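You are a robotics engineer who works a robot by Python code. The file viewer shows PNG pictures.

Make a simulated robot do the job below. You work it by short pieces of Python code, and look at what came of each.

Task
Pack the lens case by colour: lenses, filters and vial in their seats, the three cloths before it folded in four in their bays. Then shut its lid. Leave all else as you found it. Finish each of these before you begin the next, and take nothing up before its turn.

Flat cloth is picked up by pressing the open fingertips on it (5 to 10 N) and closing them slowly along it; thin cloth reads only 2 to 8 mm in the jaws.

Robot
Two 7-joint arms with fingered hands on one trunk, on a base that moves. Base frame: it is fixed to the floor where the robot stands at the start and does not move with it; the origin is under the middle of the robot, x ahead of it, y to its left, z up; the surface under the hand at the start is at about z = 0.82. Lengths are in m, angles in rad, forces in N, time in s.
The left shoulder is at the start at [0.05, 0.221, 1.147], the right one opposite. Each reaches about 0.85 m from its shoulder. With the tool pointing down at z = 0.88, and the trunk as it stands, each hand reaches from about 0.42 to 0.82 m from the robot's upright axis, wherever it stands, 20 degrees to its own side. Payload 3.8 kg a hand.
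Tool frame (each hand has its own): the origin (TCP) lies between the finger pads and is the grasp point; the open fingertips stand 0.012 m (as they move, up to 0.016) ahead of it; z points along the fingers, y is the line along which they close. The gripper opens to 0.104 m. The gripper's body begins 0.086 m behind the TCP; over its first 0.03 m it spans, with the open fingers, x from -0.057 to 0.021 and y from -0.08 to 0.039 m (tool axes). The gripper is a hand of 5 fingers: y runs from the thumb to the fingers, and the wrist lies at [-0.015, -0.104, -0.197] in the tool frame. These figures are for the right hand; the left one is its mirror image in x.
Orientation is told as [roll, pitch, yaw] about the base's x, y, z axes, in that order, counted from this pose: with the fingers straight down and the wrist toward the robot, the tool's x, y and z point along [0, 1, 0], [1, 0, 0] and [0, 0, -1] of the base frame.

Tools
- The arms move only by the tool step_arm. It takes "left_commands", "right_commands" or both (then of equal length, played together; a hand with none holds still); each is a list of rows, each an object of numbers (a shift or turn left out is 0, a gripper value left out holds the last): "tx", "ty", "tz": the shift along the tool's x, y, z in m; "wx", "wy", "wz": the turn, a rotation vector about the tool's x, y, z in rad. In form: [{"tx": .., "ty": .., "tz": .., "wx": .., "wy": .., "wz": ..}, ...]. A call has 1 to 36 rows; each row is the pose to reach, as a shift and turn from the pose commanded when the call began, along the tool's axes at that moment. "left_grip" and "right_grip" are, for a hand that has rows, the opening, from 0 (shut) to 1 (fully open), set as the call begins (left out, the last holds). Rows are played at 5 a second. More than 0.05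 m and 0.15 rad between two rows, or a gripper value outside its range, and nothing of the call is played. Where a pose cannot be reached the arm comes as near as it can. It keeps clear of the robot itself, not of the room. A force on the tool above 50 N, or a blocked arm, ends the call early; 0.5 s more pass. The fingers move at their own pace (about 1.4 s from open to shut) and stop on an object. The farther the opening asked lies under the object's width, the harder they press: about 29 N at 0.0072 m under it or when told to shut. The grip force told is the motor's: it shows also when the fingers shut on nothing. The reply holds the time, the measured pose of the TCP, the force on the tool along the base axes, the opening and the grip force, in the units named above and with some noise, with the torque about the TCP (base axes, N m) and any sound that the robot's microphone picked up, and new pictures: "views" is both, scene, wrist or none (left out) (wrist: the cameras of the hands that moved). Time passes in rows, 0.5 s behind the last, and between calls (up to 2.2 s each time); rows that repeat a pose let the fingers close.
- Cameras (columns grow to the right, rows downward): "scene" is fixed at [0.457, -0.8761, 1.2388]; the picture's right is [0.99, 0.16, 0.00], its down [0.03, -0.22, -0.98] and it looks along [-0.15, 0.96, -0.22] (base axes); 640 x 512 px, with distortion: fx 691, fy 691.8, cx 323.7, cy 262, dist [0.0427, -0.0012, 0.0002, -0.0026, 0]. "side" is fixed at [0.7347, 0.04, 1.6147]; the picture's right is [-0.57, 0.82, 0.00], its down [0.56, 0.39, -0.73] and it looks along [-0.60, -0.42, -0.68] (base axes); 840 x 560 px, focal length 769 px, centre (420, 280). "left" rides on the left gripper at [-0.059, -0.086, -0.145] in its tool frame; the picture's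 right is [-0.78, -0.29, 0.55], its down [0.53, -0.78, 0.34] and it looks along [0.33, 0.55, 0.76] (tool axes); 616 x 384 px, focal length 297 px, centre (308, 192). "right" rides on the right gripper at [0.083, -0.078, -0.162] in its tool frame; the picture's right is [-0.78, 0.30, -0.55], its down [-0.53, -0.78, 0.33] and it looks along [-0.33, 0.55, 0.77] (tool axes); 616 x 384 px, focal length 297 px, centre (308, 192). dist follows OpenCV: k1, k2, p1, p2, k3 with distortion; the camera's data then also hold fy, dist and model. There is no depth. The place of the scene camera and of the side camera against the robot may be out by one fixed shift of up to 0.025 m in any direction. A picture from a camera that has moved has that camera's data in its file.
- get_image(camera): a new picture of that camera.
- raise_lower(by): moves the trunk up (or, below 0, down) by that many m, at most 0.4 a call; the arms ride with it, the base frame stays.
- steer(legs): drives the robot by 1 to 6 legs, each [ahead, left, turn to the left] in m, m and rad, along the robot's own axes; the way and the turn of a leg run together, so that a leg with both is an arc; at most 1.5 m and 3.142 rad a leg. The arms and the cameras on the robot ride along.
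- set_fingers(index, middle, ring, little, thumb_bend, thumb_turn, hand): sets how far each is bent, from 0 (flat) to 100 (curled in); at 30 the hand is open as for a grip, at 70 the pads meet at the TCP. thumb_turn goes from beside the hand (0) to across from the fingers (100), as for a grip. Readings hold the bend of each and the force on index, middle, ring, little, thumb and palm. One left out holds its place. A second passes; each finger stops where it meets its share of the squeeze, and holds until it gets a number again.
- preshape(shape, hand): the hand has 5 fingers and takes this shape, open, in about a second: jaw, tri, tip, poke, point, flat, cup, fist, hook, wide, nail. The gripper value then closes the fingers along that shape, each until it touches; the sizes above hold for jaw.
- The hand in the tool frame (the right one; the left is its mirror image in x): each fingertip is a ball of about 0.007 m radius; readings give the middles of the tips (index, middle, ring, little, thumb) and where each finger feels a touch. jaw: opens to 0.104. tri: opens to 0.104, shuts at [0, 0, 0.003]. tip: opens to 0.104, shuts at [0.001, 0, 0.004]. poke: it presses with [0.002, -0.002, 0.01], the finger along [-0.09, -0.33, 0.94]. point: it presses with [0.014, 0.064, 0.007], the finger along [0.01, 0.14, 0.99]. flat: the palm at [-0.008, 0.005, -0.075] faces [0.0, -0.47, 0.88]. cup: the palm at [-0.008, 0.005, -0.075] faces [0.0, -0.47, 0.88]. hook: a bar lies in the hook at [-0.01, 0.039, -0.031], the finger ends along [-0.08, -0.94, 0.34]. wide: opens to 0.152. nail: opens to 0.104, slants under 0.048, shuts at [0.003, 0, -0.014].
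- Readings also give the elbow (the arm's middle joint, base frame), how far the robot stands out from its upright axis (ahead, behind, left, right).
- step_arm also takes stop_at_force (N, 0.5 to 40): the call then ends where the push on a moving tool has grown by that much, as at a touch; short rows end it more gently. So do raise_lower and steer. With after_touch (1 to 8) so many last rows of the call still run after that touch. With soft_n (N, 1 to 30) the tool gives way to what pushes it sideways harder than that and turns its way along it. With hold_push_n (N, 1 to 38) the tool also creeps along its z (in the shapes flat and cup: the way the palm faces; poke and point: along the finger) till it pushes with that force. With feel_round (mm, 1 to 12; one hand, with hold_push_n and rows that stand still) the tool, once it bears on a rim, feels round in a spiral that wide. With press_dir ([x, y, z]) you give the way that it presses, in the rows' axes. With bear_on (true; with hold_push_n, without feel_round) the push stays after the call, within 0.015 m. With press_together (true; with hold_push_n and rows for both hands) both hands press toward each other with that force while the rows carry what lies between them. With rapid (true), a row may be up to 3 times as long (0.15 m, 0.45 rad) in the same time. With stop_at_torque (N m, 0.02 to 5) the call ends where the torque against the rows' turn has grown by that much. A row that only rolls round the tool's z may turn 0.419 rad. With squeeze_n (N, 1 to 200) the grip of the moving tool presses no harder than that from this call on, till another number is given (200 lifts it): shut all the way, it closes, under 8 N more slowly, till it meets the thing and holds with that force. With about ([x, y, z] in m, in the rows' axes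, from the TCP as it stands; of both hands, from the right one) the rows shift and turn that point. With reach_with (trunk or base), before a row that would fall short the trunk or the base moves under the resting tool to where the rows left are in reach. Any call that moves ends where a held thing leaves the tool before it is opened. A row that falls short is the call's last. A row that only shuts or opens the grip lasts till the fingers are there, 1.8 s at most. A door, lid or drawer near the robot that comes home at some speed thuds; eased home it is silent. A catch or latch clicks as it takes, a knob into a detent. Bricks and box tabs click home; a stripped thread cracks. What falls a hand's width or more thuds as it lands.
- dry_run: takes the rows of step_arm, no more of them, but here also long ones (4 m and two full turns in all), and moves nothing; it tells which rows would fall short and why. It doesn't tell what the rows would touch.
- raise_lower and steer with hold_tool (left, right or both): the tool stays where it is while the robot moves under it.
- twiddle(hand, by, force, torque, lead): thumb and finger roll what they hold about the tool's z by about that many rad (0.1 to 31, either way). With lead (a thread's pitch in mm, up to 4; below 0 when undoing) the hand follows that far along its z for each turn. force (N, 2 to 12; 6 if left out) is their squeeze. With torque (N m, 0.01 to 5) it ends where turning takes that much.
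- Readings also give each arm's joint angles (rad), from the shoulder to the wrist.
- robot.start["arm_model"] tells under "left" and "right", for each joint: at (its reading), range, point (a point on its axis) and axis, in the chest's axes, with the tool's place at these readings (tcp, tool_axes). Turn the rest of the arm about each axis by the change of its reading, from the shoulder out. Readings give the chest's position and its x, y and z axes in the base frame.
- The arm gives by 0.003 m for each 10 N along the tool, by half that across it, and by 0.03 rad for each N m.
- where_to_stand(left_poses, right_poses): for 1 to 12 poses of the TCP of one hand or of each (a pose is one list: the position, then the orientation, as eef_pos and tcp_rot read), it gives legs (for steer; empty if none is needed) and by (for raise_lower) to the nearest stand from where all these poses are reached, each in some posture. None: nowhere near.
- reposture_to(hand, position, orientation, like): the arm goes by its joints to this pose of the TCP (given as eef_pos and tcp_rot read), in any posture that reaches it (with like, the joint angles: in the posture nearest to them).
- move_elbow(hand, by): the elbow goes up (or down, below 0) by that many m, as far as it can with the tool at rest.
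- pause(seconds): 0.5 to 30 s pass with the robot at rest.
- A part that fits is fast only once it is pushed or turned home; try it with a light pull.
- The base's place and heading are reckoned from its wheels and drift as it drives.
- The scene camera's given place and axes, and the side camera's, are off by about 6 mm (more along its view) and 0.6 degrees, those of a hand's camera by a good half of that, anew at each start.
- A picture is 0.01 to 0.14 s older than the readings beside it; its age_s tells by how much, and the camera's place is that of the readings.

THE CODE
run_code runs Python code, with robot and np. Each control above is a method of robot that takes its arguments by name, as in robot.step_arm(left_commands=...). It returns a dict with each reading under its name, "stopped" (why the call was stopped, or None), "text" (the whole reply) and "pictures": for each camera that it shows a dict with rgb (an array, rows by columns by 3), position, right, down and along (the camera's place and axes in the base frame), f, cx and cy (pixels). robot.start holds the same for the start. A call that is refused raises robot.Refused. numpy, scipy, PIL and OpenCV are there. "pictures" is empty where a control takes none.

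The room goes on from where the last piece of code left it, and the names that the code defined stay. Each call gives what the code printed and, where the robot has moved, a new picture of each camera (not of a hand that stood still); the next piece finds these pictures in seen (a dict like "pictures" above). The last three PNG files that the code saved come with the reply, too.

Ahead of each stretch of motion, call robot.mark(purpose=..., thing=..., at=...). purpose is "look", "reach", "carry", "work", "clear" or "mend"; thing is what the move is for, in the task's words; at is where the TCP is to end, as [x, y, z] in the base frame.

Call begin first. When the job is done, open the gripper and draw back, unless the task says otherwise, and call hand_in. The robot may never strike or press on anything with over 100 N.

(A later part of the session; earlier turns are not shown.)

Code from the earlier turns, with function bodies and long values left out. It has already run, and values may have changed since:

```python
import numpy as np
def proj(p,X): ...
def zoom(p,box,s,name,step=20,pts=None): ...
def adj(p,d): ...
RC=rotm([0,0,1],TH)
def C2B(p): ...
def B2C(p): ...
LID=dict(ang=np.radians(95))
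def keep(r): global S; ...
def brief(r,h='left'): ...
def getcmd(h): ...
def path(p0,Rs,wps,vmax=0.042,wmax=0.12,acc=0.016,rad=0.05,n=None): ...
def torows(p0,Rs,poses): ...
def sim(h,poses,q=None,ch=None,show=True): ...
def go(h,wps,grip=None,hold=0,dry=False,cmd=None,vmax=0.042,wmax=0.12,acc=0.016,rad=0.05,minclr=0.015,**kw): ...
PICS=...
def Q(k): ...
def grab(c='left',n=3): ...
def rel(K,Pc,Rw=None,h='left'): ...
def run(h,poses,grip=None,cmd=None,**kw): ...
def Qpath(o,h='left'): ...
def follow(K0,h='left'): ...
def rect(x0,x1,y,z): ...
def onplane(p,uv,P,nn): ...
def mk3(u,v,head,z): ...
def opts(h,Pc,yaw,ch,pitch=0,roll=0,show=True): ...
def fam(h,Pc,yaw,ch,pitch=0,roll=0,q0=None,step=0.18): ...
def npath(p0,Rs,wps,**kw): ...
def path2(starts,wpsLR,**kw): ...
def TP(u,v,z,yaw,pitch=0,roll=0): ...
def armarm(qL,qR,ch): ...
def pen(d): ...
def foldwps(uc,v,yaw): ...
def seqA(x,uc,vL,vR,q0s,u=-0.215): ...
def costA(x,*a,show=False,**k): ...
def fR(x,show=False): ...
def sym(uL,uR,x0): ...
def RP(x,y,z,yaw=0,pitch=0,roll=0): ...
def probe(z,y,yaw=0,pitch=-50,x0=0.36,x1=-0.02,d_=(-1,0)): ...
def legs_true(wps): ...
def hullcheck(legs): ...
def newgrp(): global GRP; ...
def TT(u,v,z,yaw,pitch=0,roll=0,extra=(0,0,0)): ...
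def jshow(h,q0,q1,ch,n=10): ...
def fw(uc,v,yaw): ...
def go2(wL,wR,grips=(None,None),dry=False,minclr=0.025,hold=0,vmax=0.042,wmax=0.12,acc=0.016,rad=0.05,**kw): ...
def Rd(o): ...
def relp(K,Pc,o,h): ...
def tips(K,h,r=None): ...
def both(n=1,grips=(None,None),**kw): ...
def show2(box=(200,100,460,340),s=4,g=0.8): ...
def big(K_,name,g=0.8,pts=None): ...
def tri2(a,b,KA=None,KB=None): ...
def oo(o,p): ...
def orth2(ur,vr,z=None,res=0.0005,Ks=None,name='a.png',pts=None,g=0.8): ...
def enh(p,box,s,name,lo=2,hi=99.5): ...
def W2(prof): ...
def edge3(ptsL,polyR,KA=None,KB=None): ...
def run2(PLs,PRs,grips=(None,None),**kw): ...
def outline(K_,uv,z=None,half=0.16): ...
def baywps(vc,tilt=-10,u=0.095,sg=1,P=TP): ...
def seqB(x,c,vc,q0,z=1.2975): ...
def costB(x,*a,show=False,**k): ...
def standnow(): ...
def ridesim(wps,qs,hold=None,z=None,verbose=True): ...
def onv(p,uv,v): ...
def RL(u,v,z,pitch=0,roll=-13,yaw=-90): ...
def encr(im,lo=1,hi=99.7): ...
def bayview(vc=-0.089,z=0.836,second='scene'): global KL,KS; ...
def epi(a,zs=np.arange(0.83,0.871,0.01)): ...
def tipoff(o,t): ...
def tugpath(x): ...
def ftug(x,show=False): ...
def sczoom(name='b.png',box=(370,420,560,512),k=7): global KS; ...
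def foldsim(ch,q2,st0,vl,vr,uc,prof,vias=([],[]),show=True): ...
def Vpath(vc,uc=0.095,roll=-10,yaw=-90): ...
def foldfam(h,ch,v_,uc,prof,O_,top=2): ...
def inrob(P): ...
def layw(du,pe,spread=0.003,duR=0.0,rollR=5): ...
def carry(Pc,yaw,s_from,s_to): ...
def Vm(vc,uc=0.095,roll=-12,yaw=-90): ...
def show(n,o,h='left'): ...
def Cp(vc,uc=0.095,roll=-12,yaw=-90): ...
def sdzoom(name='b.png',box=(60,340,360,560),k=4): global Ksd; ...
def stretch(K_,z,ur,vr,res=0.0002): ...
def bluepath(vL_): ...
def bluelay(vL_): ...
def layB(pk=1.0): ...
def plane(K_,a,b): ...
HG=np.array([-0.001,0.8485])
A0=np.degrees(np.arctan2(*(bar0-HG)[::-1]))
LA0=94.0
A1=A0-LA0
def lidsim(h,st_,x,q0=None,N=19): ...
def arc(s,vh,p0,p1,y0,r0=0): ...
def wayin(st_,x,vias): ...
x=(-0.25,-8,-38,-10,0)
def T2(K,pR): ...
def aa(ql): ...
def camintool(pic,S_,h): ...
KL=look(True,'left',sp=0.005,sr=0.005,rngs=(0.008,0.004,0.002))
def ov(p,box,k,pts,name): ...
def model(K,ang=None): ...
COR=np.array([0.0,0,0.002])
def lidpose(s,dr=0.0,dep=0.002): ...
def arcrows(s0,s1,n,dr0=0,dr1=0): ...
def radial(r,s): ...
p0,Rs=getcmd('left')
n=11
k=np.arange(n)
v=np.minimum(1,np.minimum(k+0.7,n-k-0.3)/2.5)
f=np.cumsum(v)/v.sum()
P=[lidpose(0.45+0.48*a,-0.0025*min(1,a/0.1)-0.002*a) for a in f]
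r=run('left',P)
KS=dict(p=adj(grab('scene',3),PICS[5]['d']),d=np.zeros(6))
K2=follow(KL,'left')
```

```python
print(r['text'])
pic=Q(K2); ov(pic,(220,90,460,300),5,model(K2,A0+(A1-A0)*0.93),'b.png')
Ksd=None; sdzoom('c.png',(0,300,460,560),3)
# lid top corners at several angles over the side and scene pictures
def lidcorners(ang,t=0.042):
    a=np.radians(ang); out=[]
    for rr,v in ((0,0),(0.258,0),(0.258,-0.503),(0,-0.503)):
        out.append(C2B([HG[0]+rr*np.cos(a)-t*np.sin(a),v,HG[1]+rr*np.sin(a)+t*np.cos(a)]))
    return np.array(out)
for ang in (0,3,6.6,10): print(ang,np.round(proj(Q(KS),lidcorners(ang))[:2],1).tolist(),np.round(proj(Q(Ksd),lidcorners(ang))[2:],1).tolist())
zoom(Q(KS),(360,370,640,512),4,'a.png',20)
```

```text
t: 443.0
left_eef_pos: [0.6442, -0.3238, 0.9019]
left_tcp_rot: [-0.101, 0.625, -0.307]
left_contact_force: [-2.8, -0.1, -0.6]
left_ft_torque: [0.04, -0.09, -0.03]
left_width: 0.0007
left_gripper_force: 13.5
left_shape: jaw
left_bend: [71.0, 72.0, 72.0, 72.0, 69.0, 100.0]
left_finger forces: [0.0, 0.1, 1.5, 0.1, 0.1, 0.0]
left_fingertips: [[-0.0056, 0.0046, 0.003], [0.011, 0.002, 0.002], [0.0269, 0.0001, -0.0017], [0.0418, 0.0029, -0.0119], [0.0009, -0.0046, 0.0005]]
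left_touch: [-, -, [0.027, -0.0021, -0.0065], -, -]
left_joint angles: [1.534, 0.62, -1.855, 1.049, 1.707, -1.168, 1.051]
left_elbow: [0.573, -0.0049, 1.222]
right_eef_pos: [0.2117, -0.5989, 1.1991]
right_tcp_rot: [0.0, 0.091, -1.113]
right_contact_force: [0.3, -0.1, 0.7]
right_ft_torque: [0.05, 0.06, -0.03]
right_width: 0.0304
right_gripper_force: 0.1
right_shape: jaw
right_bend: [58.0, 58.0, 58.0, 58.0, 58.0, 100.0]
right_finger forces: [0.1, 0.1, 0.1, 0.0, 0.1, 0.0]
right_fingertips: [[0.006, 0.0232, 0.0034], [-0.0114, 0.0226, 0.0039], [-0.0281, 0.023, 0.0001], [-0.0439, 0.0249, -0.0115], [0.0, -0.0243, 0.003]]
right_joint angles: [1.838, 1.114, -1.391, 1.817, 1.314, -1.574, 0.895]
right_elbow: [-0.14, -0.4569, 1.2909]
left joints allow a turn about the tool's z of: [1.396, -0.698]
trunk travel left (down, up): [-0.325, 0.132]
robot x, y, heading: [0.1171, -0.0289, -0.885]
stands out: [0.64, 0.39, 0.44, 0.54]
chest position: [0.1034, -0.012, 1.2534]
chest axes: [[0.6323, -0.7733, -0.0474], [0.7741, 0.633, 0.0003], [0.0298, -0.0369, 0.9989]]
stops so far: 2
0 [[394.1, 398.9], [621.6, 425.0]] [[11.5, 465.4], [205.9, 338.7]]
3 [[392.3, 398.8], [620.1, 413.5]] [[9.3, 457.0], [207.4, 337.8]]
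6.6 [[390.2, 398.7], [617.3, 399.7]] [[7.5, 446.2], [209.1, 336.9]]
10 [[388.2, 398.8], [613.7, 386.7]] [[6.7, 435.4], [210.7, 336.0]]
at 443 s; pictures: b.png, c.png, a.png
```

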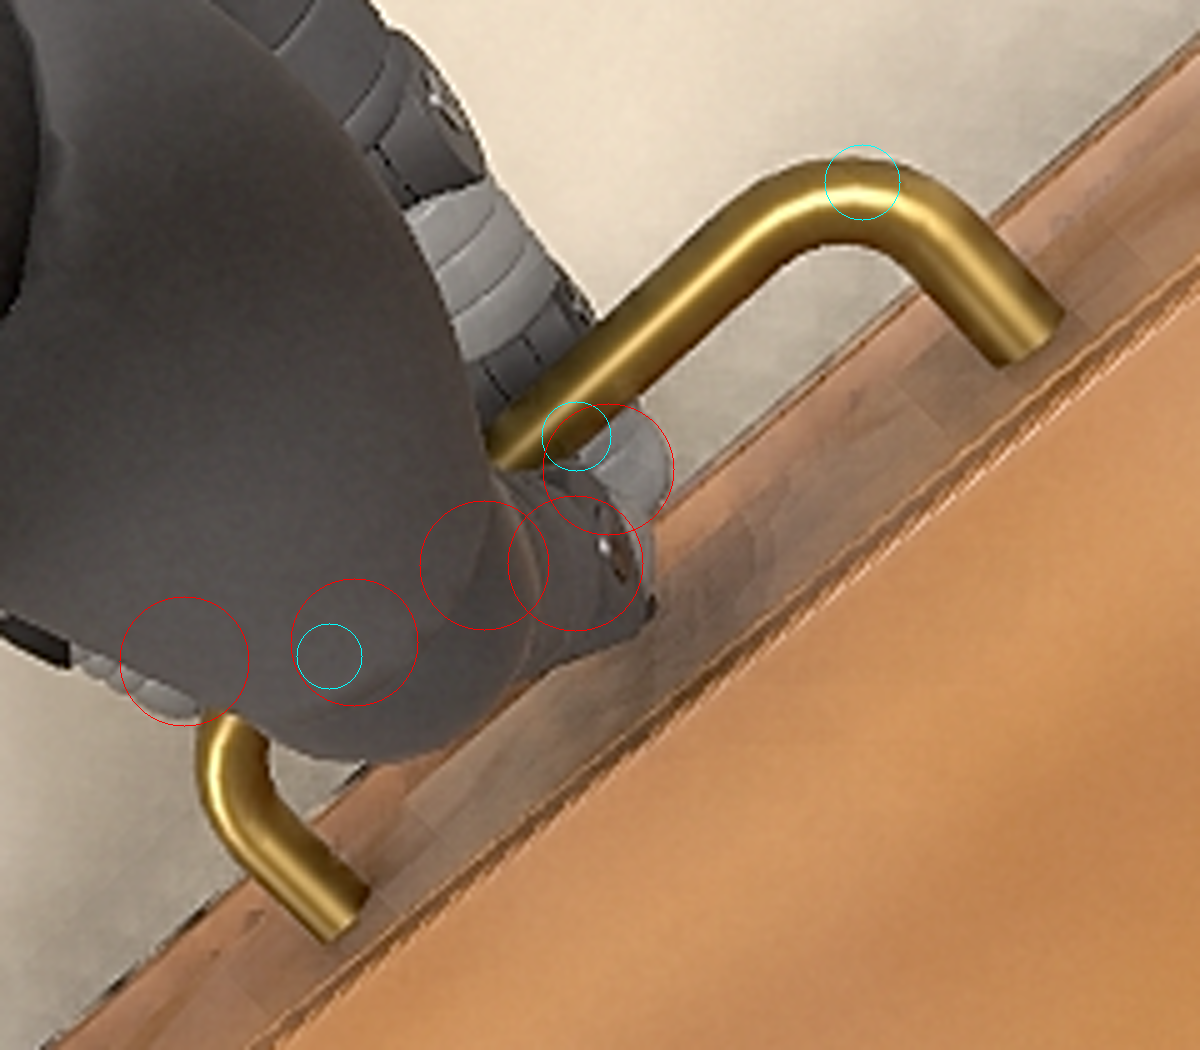

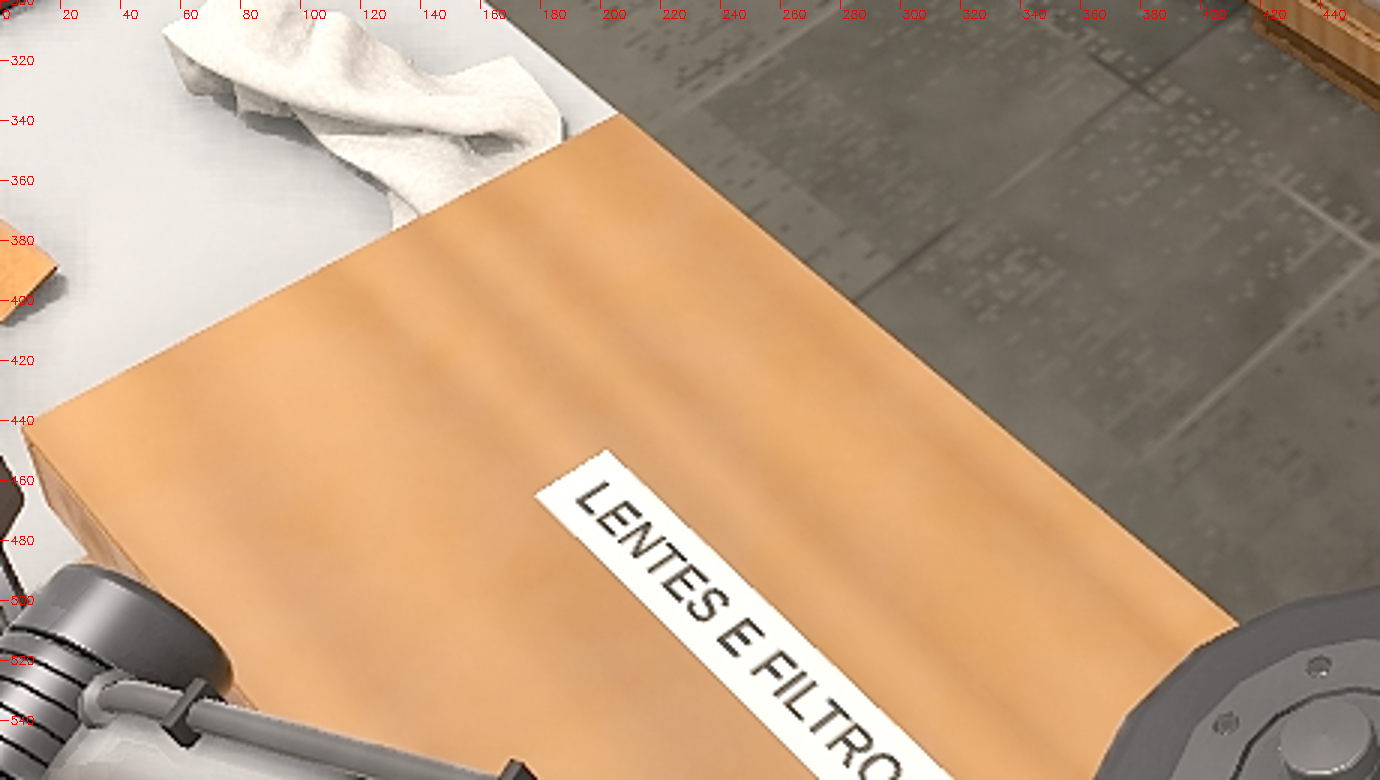

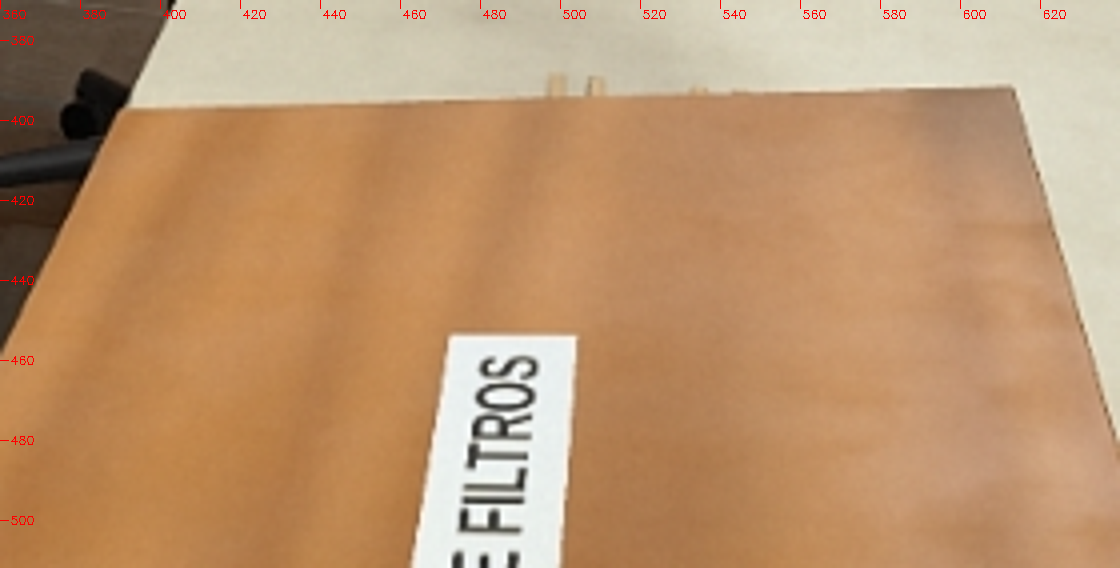

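```python
P=[lidpose(0.93+0.093*a,-0.0045+0.001*a) for a in (0.12,0.3,0.48,0.65,0.79,0.89,0.96,1.0)]
robot.mark(purpose='work',thing='lid of the lens case',at=[float(a) for a in P[-1][0]])
LID['ang']=0.0; r=run('left',P,stop_at_force=6); radial(r,1.0); print([l for l in r['text'].split('\n') if any(w in l for w in ('sound','touch','heard','thud','click'))])
KS=dict(p=adj(grab('scene',3),PICS[5]['d']),d=np.zeros(6)); K2=follow(KL,'left'); print(B2C(K2['tool'][0])); zoom(Q(KS),(360,370,640,512),4,'a.png',20); ov(Q(K2),(180,70,460,320),4,model(K2,A1),'b.png')
```

```text
t 445.4 stop None | uvz [ 0.276  -0.2284  0.8606] rot [-0.115, 0.672, -0.318] F [-2.7, 0.6, 2.0] w 0.0 g 14.1
   q [1.421, 0.531, -1.81, 0.843, 1.754, -1.15, 0.92] elbow [0.148 0.056 1.193] lid clr 0.012(40) chest [0.1034, -0.0118, 1.2534]
F case [-2.8  0.2  2. ] radial -2.6 tang(closing) -2.2 [[-0.0056, 0.0046, 0.003], [0.011, 0.002, 0.002], [0.0268, -0.0002, -0.0006], [0.0419, 0.0021, -0.0126], [0.0, -0.0051, 0.0012]] [0.1, 0.0, 0.1, 0.2, 0.0, 0.0]
[]
[ 0.27427823 -0.24662902  0.86761433]
at 445 s; pictures: scene, left, side, a.png, b.png
```

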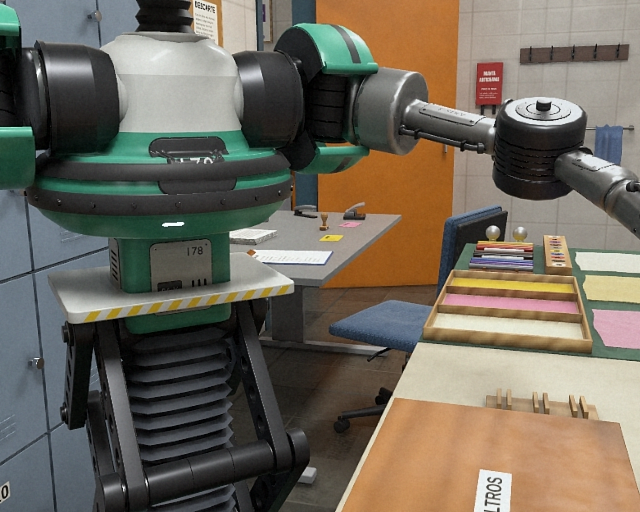

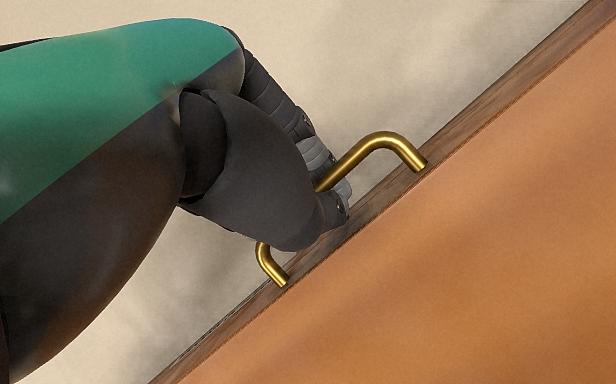

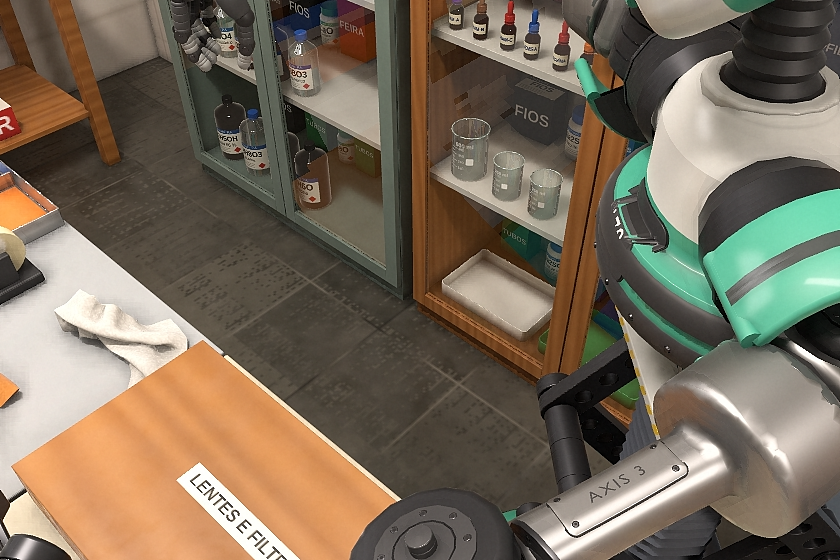

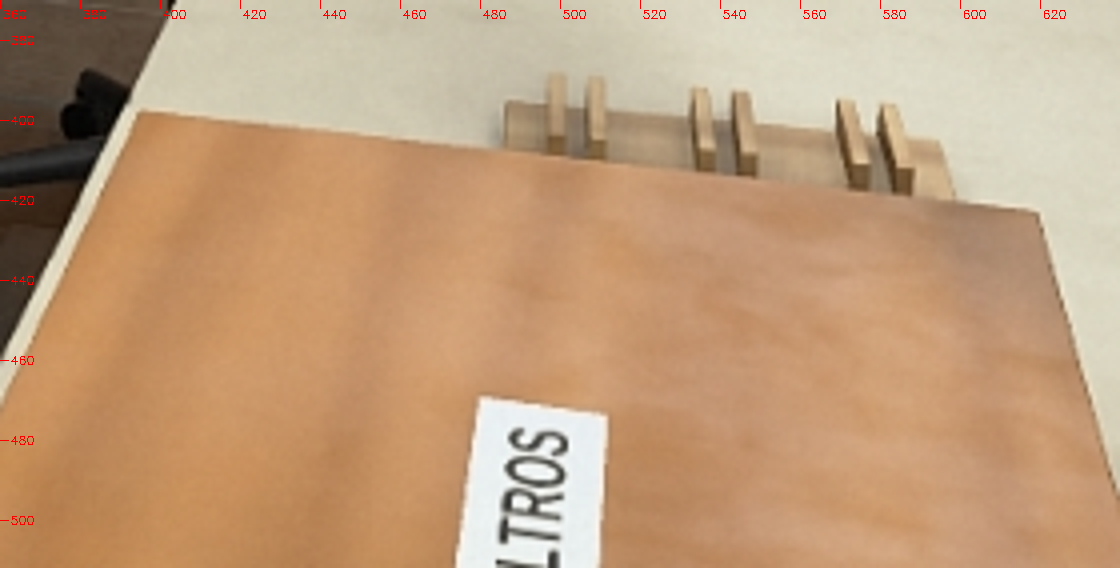

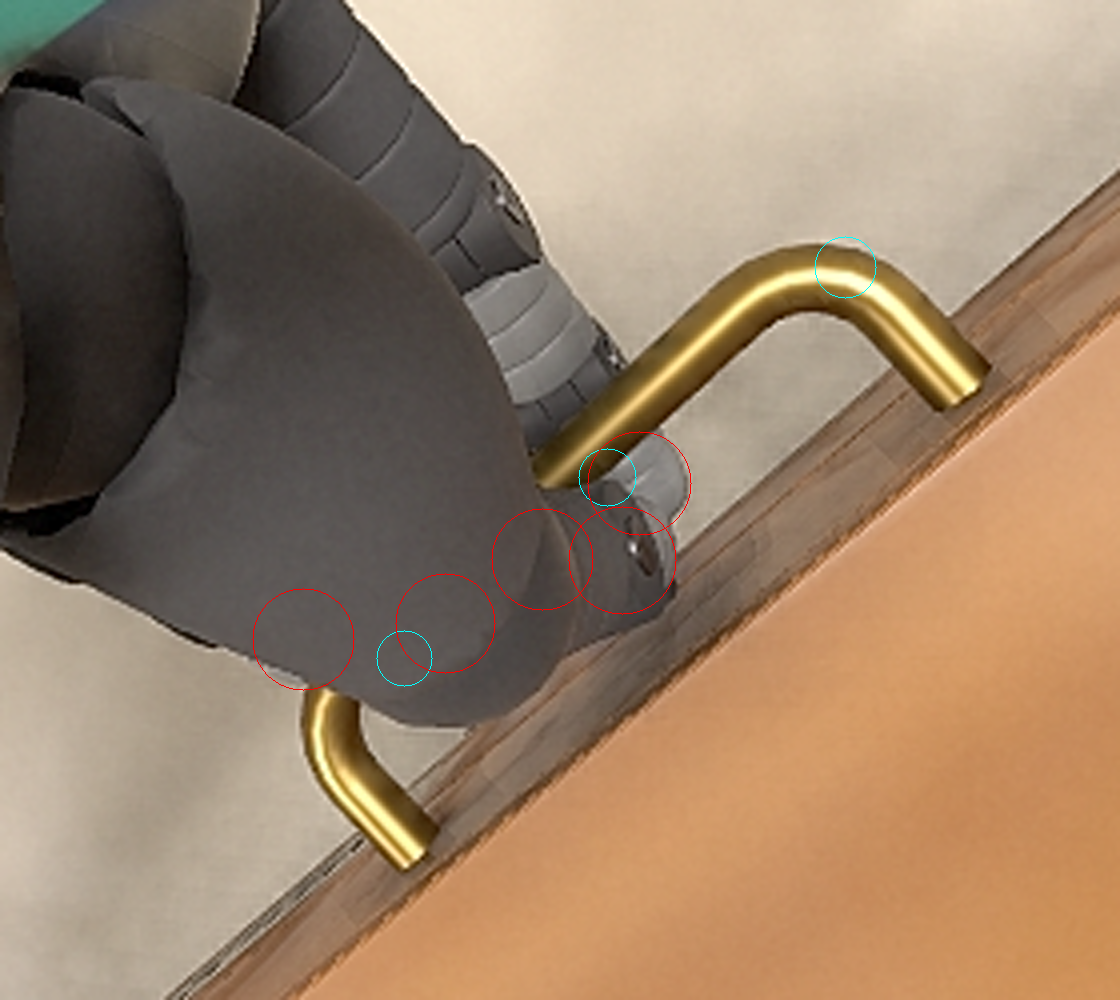

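```python
p0,Rs=getcmd('left'); up=np.array([0,0,1.0]); eu=RC[:,0]
robot.mark(purpose='clear',thing='handle of the lid',at=[float(a) for a in p0+up*0.04])
r=keep(robot.set_fingers(index=50,middle=50,ring=50,little=50,thumb_bend=68,hand='left')); brief(r,'left'); print(r['left_fingertips'],r['left_finger forces'],r['left_bend'])
if max(r['left_finger forces'])<3:
    p0,Rs=getcmd('left')
    r=run('left',[(p0+up*d,Rs) for d in (0.004,0.010,0.018,0.028,0.038)],stop_at_force=4); print(r['left_finger forces'],[l for l in r['text'].split('\n') if any(w in l for w in ('sound','touch','heard','thud','click'))])
KS=dict(p=adj(grab('scene',3),PICS[5]['d']),d=np.zeros(6)); zoom(Q(KS),(360,370,640,512),4,'a.png',20)
```

```text
t 446.6 stop None | uvz [ 0.2782 -0.2275  0.8581] rot [-0.112, 0.672, -0.314] F [3.5, 0.1, -1.3] w 0.0119 g 2.1
   q [1.417, 0.529, -1.81, 0.834, 1.752, -1.148, 0.916] elbow [0.147 0.056 1.192] lid clr 0.011(40) chest [0.1044, -0.0119, 1.2534]
[[-0.0046, 0.0171, 0.0032], [0.011, 0.0149, 0.0013], [0.0256, 0.0142, -0.0007], [0.0443, 0.0184, -0.0105], [0.0, -0.0102, 0.0033]] [0.0, 0.0, 0.1, 0.0, 3.8, 0.1] [64.0, 65.0, 66.0, 61.0, 69.0, 100.0]
at 447 s; pictures: scene, left, side, a.png
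```

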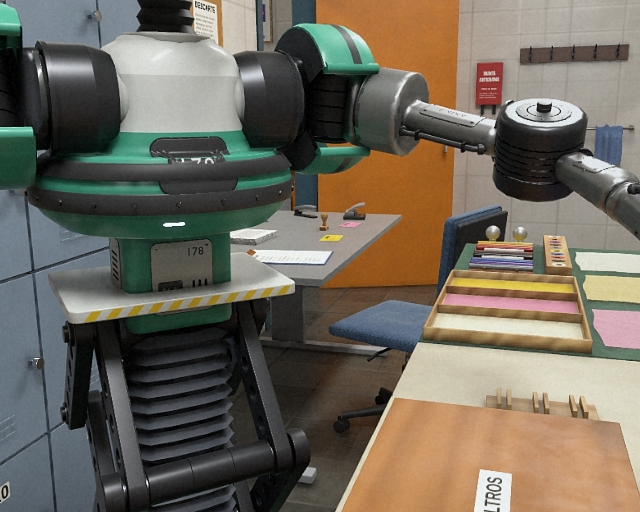

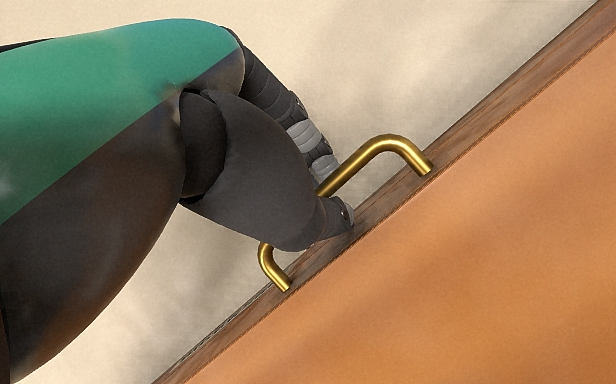

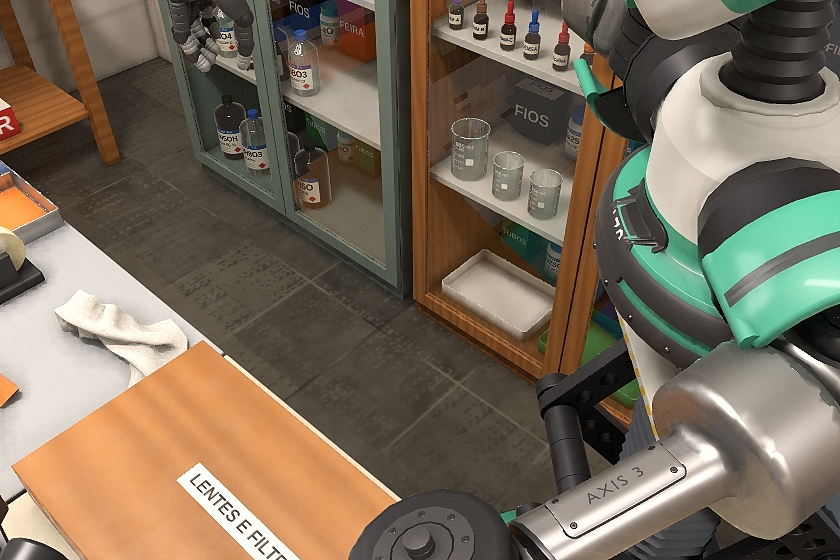

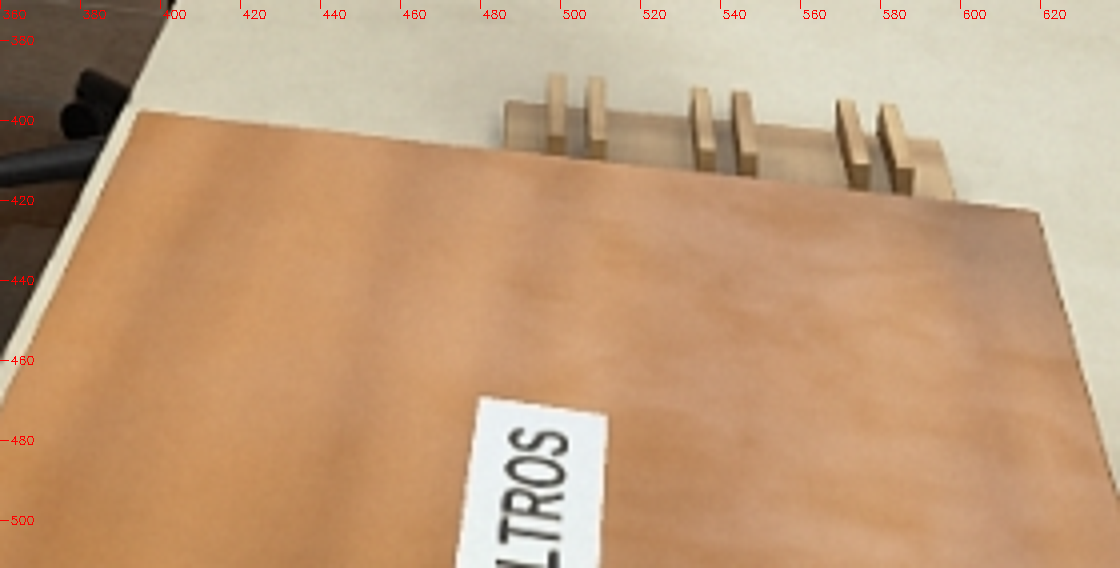

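```python
print([l for l in r['text'].split('\n') if 'right' not in l])
d=robot.dry_run(left_commands=[{'tx':0.0}]); print(d['text'])
import ast
T=np.array(ast.literal_eval(d['text'].split('frame): ')[1].split('\n')[0])); print(np.round(B2C(T),4)); p0,Rs=getcmd('left'); print(B2C(p0),np.round((T-p0)@Rs,4))
K2=follow(KL,'left'); ov(Q(K2),(200,70,460,320),4,[],'b.png')
```

```text
['t: 446.6', 'left_eef_pos: [0.6518, -0.3242, 0.8581]', 'left_tcp_rot: [-0.112, 0.672, -0.314]', 'left_contact_force: [3.5, 0.1, -1.3]', 'left_mean force: [1.08, -0.03, 0.37]', 'left_ft_torque: [0.06, -0.04, -0.02]', 'left_width: 0.0119', 'left_gripper_force: 2.1', 'left_shape: fingers', 'left_bend: [64.0, 65.0, 66.0, 61.0, 69.0, 100.0]', 'left_finger forces: [0.0, 0.0, 0.1, 0.0, 3.8, 0.1]', 'left_fingertips: [[-0.0046, 0.0171, 0.0032], [0.011, 0.0149, 0.0013], [0.0256, 0.0142, -0.0007], [0.0443, 0.0184, -0.0105], [0.0, -0.0102, 0.0033]]', 'left_touch: [-, -, -, -, [-0.003, -0.0134, 0.0107]]', 'left_joint angles: [1.417, 0.529, -1.81, 0.834, 1.752, -1.148, 0.916]', 'left_elbow: [0.559, -0.0259, 1.1922]', 'trunk travel left (down, up): [-0.325, 0.132]', 'robot x, y, heading: [0.1172, -0.0288, -0.885]', 'stands out: [0.65, 0.39, 0.41, 0.54]', 'chest position: [0.1044, -0.0119, 1.2534]', 'chest axes: [[0.6324, -0.7731, -0.0481], [0.774, 0.6332, -0.0005], [0.0308, -0.0369, 0.9988]]', 'stops so far: 2']
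every row is in reach
left fingertips at the last pose, as now bent (base frame): [[0.658, -0.333, 0.844], [0.661, -0.317, 0.845], [0.666, -0.303, 0.846], [0.68, -0.288, 0.849], [0.639, -0.322, 0.86]]
[[ 0.2855 -0.2355  0.844 ]
 [ 0.2864 -0.2192  0.845 ]
 [ 0.2895 -0.2047  0.846 ]
 [ 0.3014 -0.188   0.849 ]
 [ 0.2652 -0.227   0.86  ]]
[ 0.27530611 -0.22845518  0.8562903 ] [[-0.0047  0.0165  0.0031]
 [ 0.0114  0.0142  0.0019]
 [ 0.0261  0.0139 -0.0008]
 [ 0.0437  0.0188 -0.0106]
 [-0.0001 -0.0103  0.0035]]
at 447 s; pictures: scene, side, b.png
```

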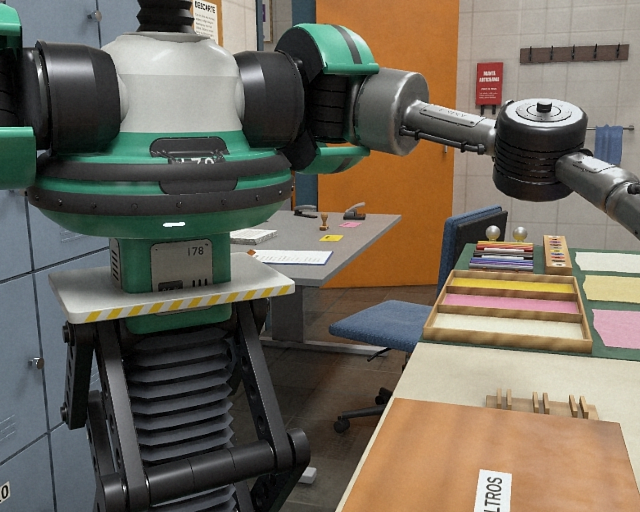

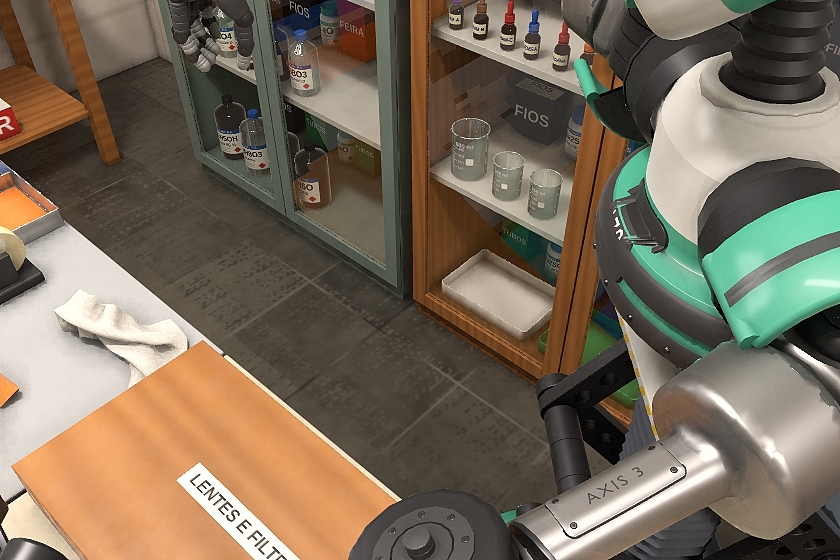

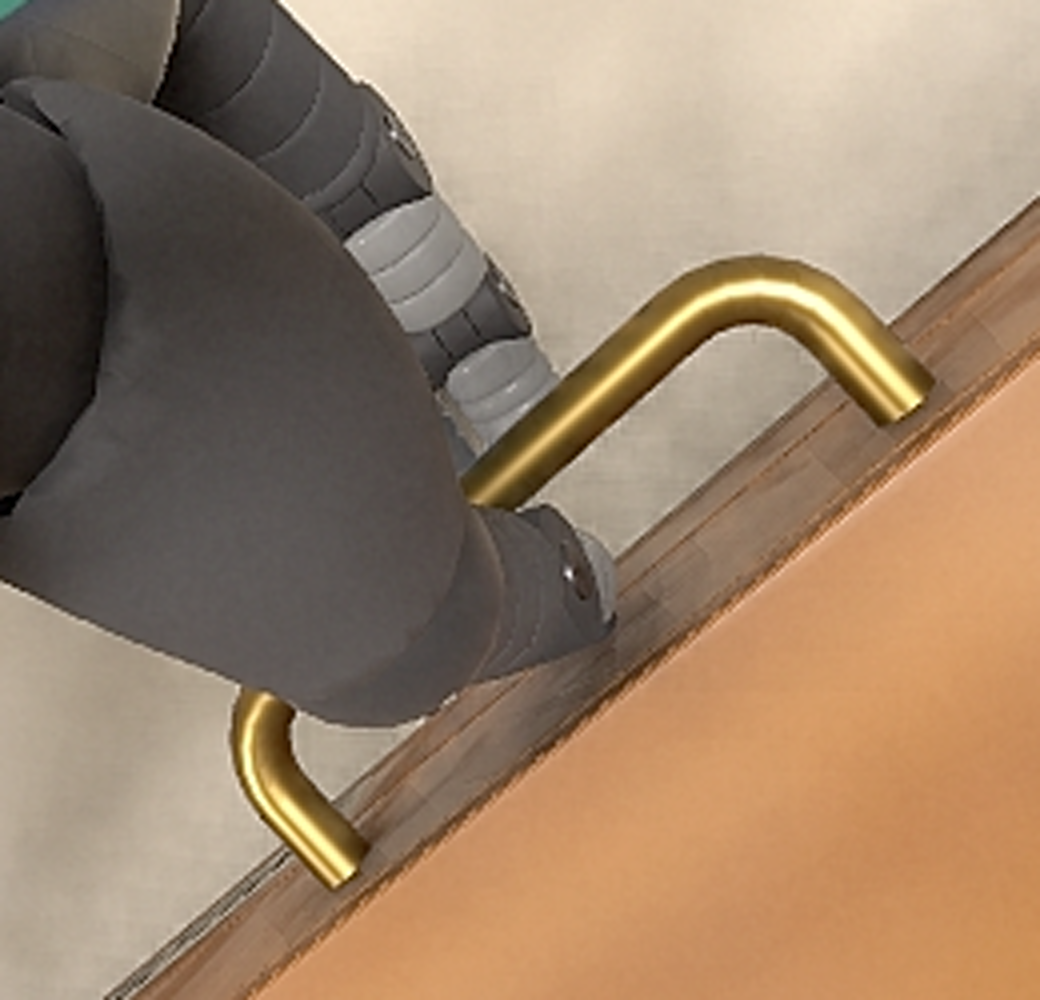

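```python
r=keep(robot.set_fingers(index=50,middle=50,ring=50,little=50,hand='left')); brief(r,'left'); print(r['left_fingertips'],r['left_finger forces'],r['left_bend'],r.get('left_touch'))
```

```text
t 447.9 stop None | uvz [ 0.2773 -0.2286  0.8581] rot [-0.113, 0.672, -0.316] F [2.9, -0.9, -0.8] w 0.0269 g 0.9
   q [1.417, 0.527, -1.81, 0.834, 1.754, -1.147, 0.918] elbow [0.147 0.055 1.191] lid clr 0.011(40) chest [0.1042, -0.0122, 1.2534]
[[-0.0051, 0.0336, 0.0043], [0.0111, 0.033, 0.0041], [0.0263, 0.0341, -0.0001], [0.0435, 0.0361, -0.0117], [-0.0018, -0.0094, 0.0019]] [0.0, 0.1, 0.0, 0.0, 2.9, 0.0] [50.0, 50.0, 50.0, 50.0, 67.0, 100.0] [None, None, None, None, [-0.0049, -0.018, 0.0051]]
at 448 s; pictures: scene, left, side
```

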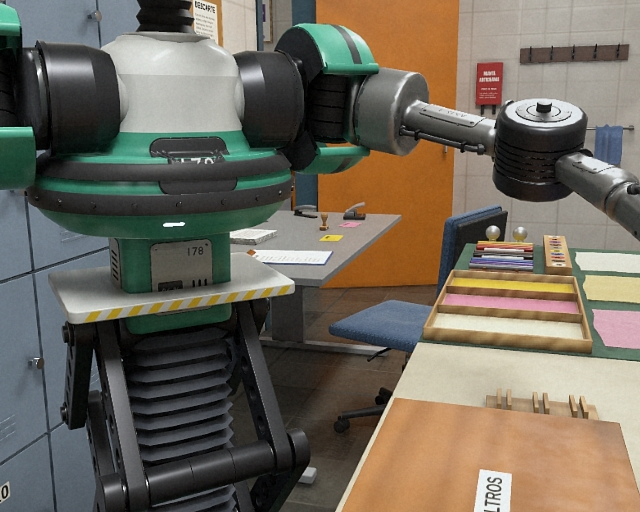

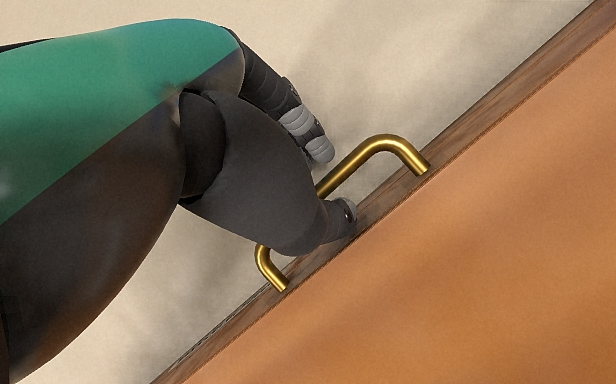

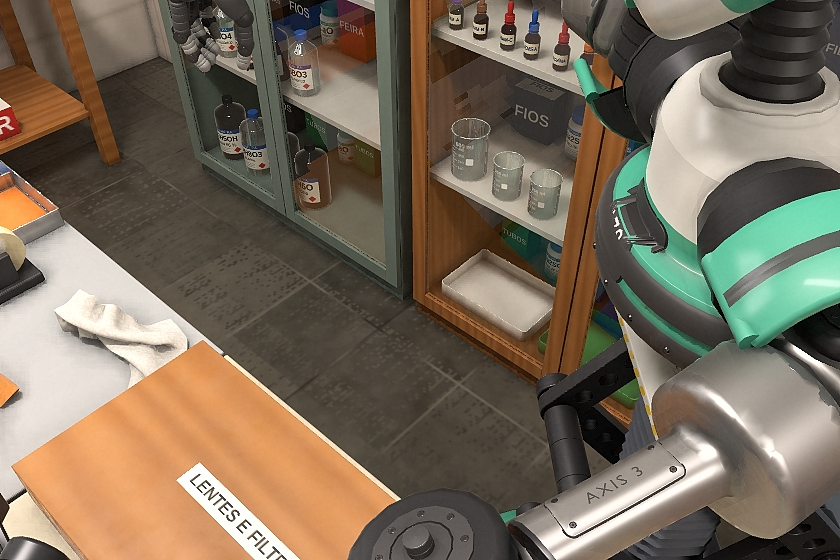

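```python
p0,Rs=getcmd('left'); print(B2C(p0))
robot.mark(purpose='clear',thing='handle of the lid',at=[float(a) for a in p0+up*0.04+eu*0.005])
r=run('left',[(p0+up*d+eu*e,Rs) for e,d in ((0.003,0.0),(0.005,0.001),(0.005,0.005),(0.005,0.012),(0.005,0.021),(0.005,0.031),(0.005,0.042))]); print(r['left_finger forces'],r['left_fingertips'],[l for l in r['text'].split('\n') if any(w in l for w in ('sound','touch','heard','thud','click'))])
KS=dict(p=adj(grab('scene',3),PICS[5]['d']),d=np.zeros(6)); zoom(Q(KS),(360,370,640,512),4,'a.png',20)
```

```text
[ 0.27526734 -0.22854606  0.85659874]
t 450.4 stop None | uvz [ 0.2804 -0.2278  0.8986] rot [-0.113, 0.672, -0.318] F [0.1, -0.1, 0.0] w 0.0283 g 0.1
   q [1.506, 0.572, -1.84, 0.913, 1.78, -1.197, 0.944] elbow [0.154 0.065 1.215] lid clr 0.033(43) chest [0.1035, -0.012, 1.2531]
[0.0, 0.0, 0.0, 0.1, 0.0, 0.1] [[-0.0051, 0.0336, 0.0043], [0.0111, 0.033, 0.0041], [0.0263, 0.0341, -0.0001], [0.0435, 0.0361, -0.0117], [-0.0004, -0.0108, 0.0023]] []
at 450 s; pictures: scene, left, side, a.png
```

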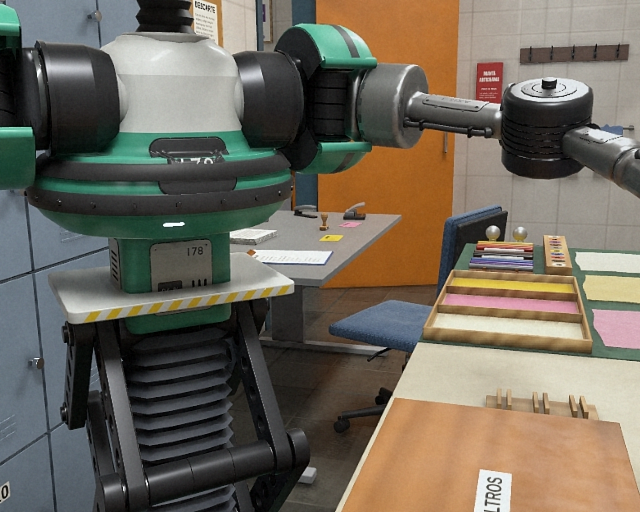

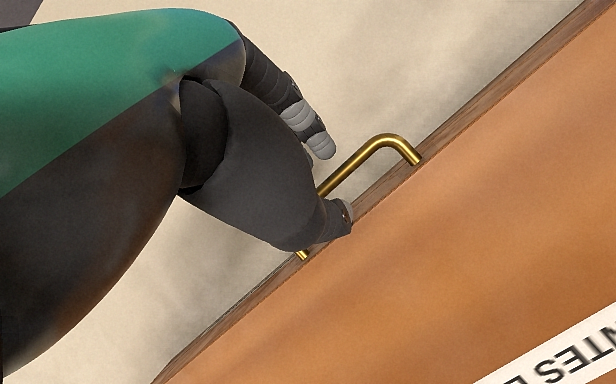

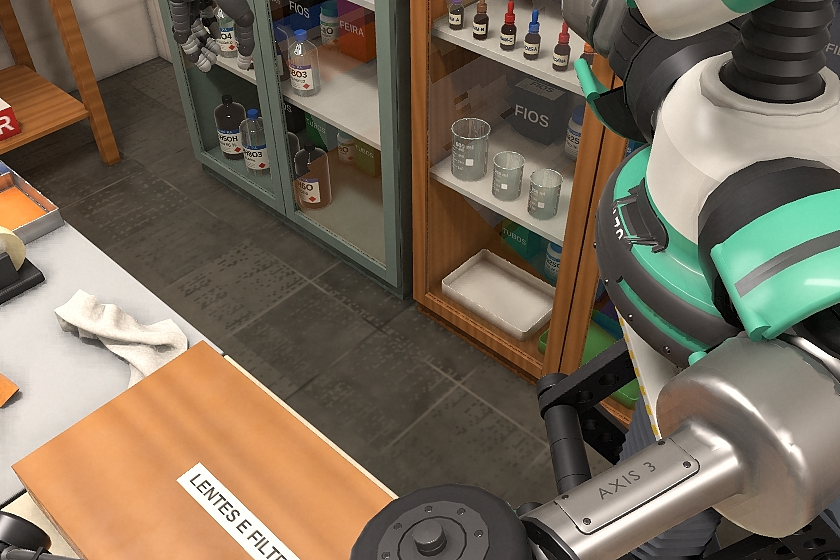

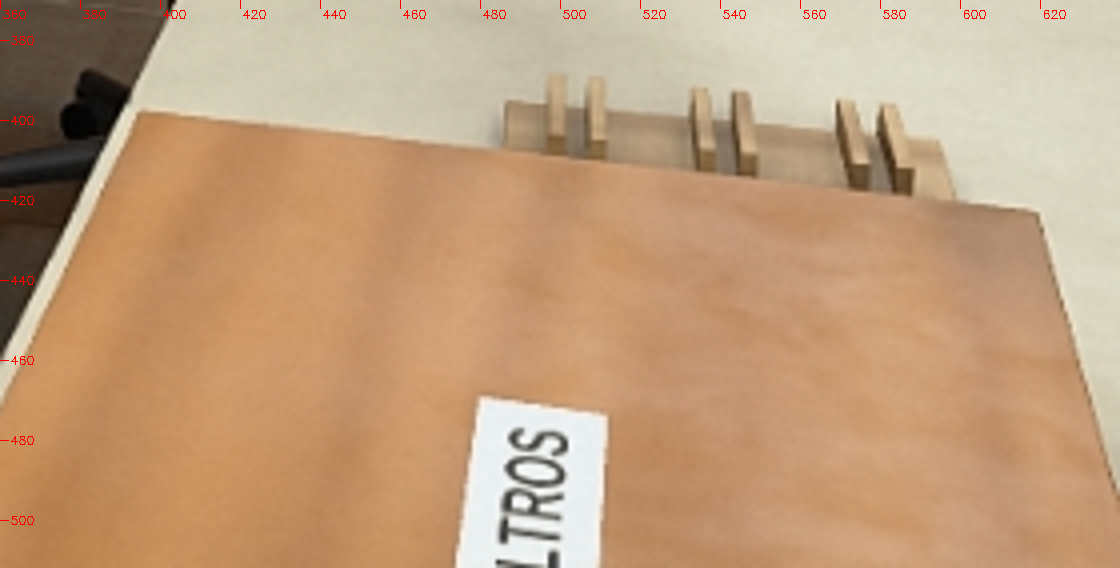

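```python
W=[T2(KL,TP(0.285,-0.235,0.97,-10,-34,0)),T2(KL,TP(0.20,0.05,1.02,-72,-6,-6))]
p0,Rs=getcmd('left'); P=path(p0,Rs,W); o=sim('left',P); rows=torows(p0,Rs,P); print({k:round(float(v),2) for k,v in Qpath(o).items()})
d=robot.dry_run(left_commands=rows)['text'].split('\n')[0]; print(d,len(rows))
if 'every row' in d and min(k[0] for k in o)>0.025:
    robot.mark(purpose='clear',thing='lid of the lens case',at=[float(a) for a in W[-1][0]])
    r=keep(robot.step_arm(left_commands=rows,right_commands=[{'tx':0.0}]*len(rows),left_grip=1.0,right_grip=1.0,squeeze_n=200)); brief(r,'left'); brief(r,'right')
    print([l for l in r['text'].split('\n') if any(w in l for w in ('sound','touch','heard','thud','click'))])
    K2=follow(KL,'left'); big(K2,'b.png')
```

```text
sim: n 13 min clr 0.042 (sph 43) row 0 max err 0.0000 q end [ 1.88  2.04 -1.86  2.24  1.69 -1.1  -0.27] elbow end [-0.012  0.413  1.216]
{'clr': 0.93, 'q6': 2.39, 'lim': 2.1, 'elb': 2.63, 'dq': 1.34, 'err': 1.49}
every row is in reach 13
t 453.4 stop None | uvz [0.19   0.0689 1.0156] rot [-0.113, 0.108, -1.356] F [-0.2, -0.1, -0.7] w 0.1029 g 0.2
   q [1.871, 2.044, -1.862, 2.243, 1.688, -1.096, -0.271] elbow [-0.012  0.413  1.218] lid clr 0.137(46) chest [0.1036, -0.0115, 1.2546]
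t 453.4 stop None | uvz [-0.1222 -0.5569  1.1991] rot [0.0, 0.091, -1.113] F [0.2, -0.4, 0.5] w 0.098 g 0.1
   q [1.836, 1.114, -1.393, 1.817, 1.312, -1.573, 0.897] elbow [-0.49  -0.461  1.292] lid clr 0.353(43) chest [0.1036, -0.0115, 1.2546]
[]
at 453 s; pictures: scene, right, left, side, b.png
```

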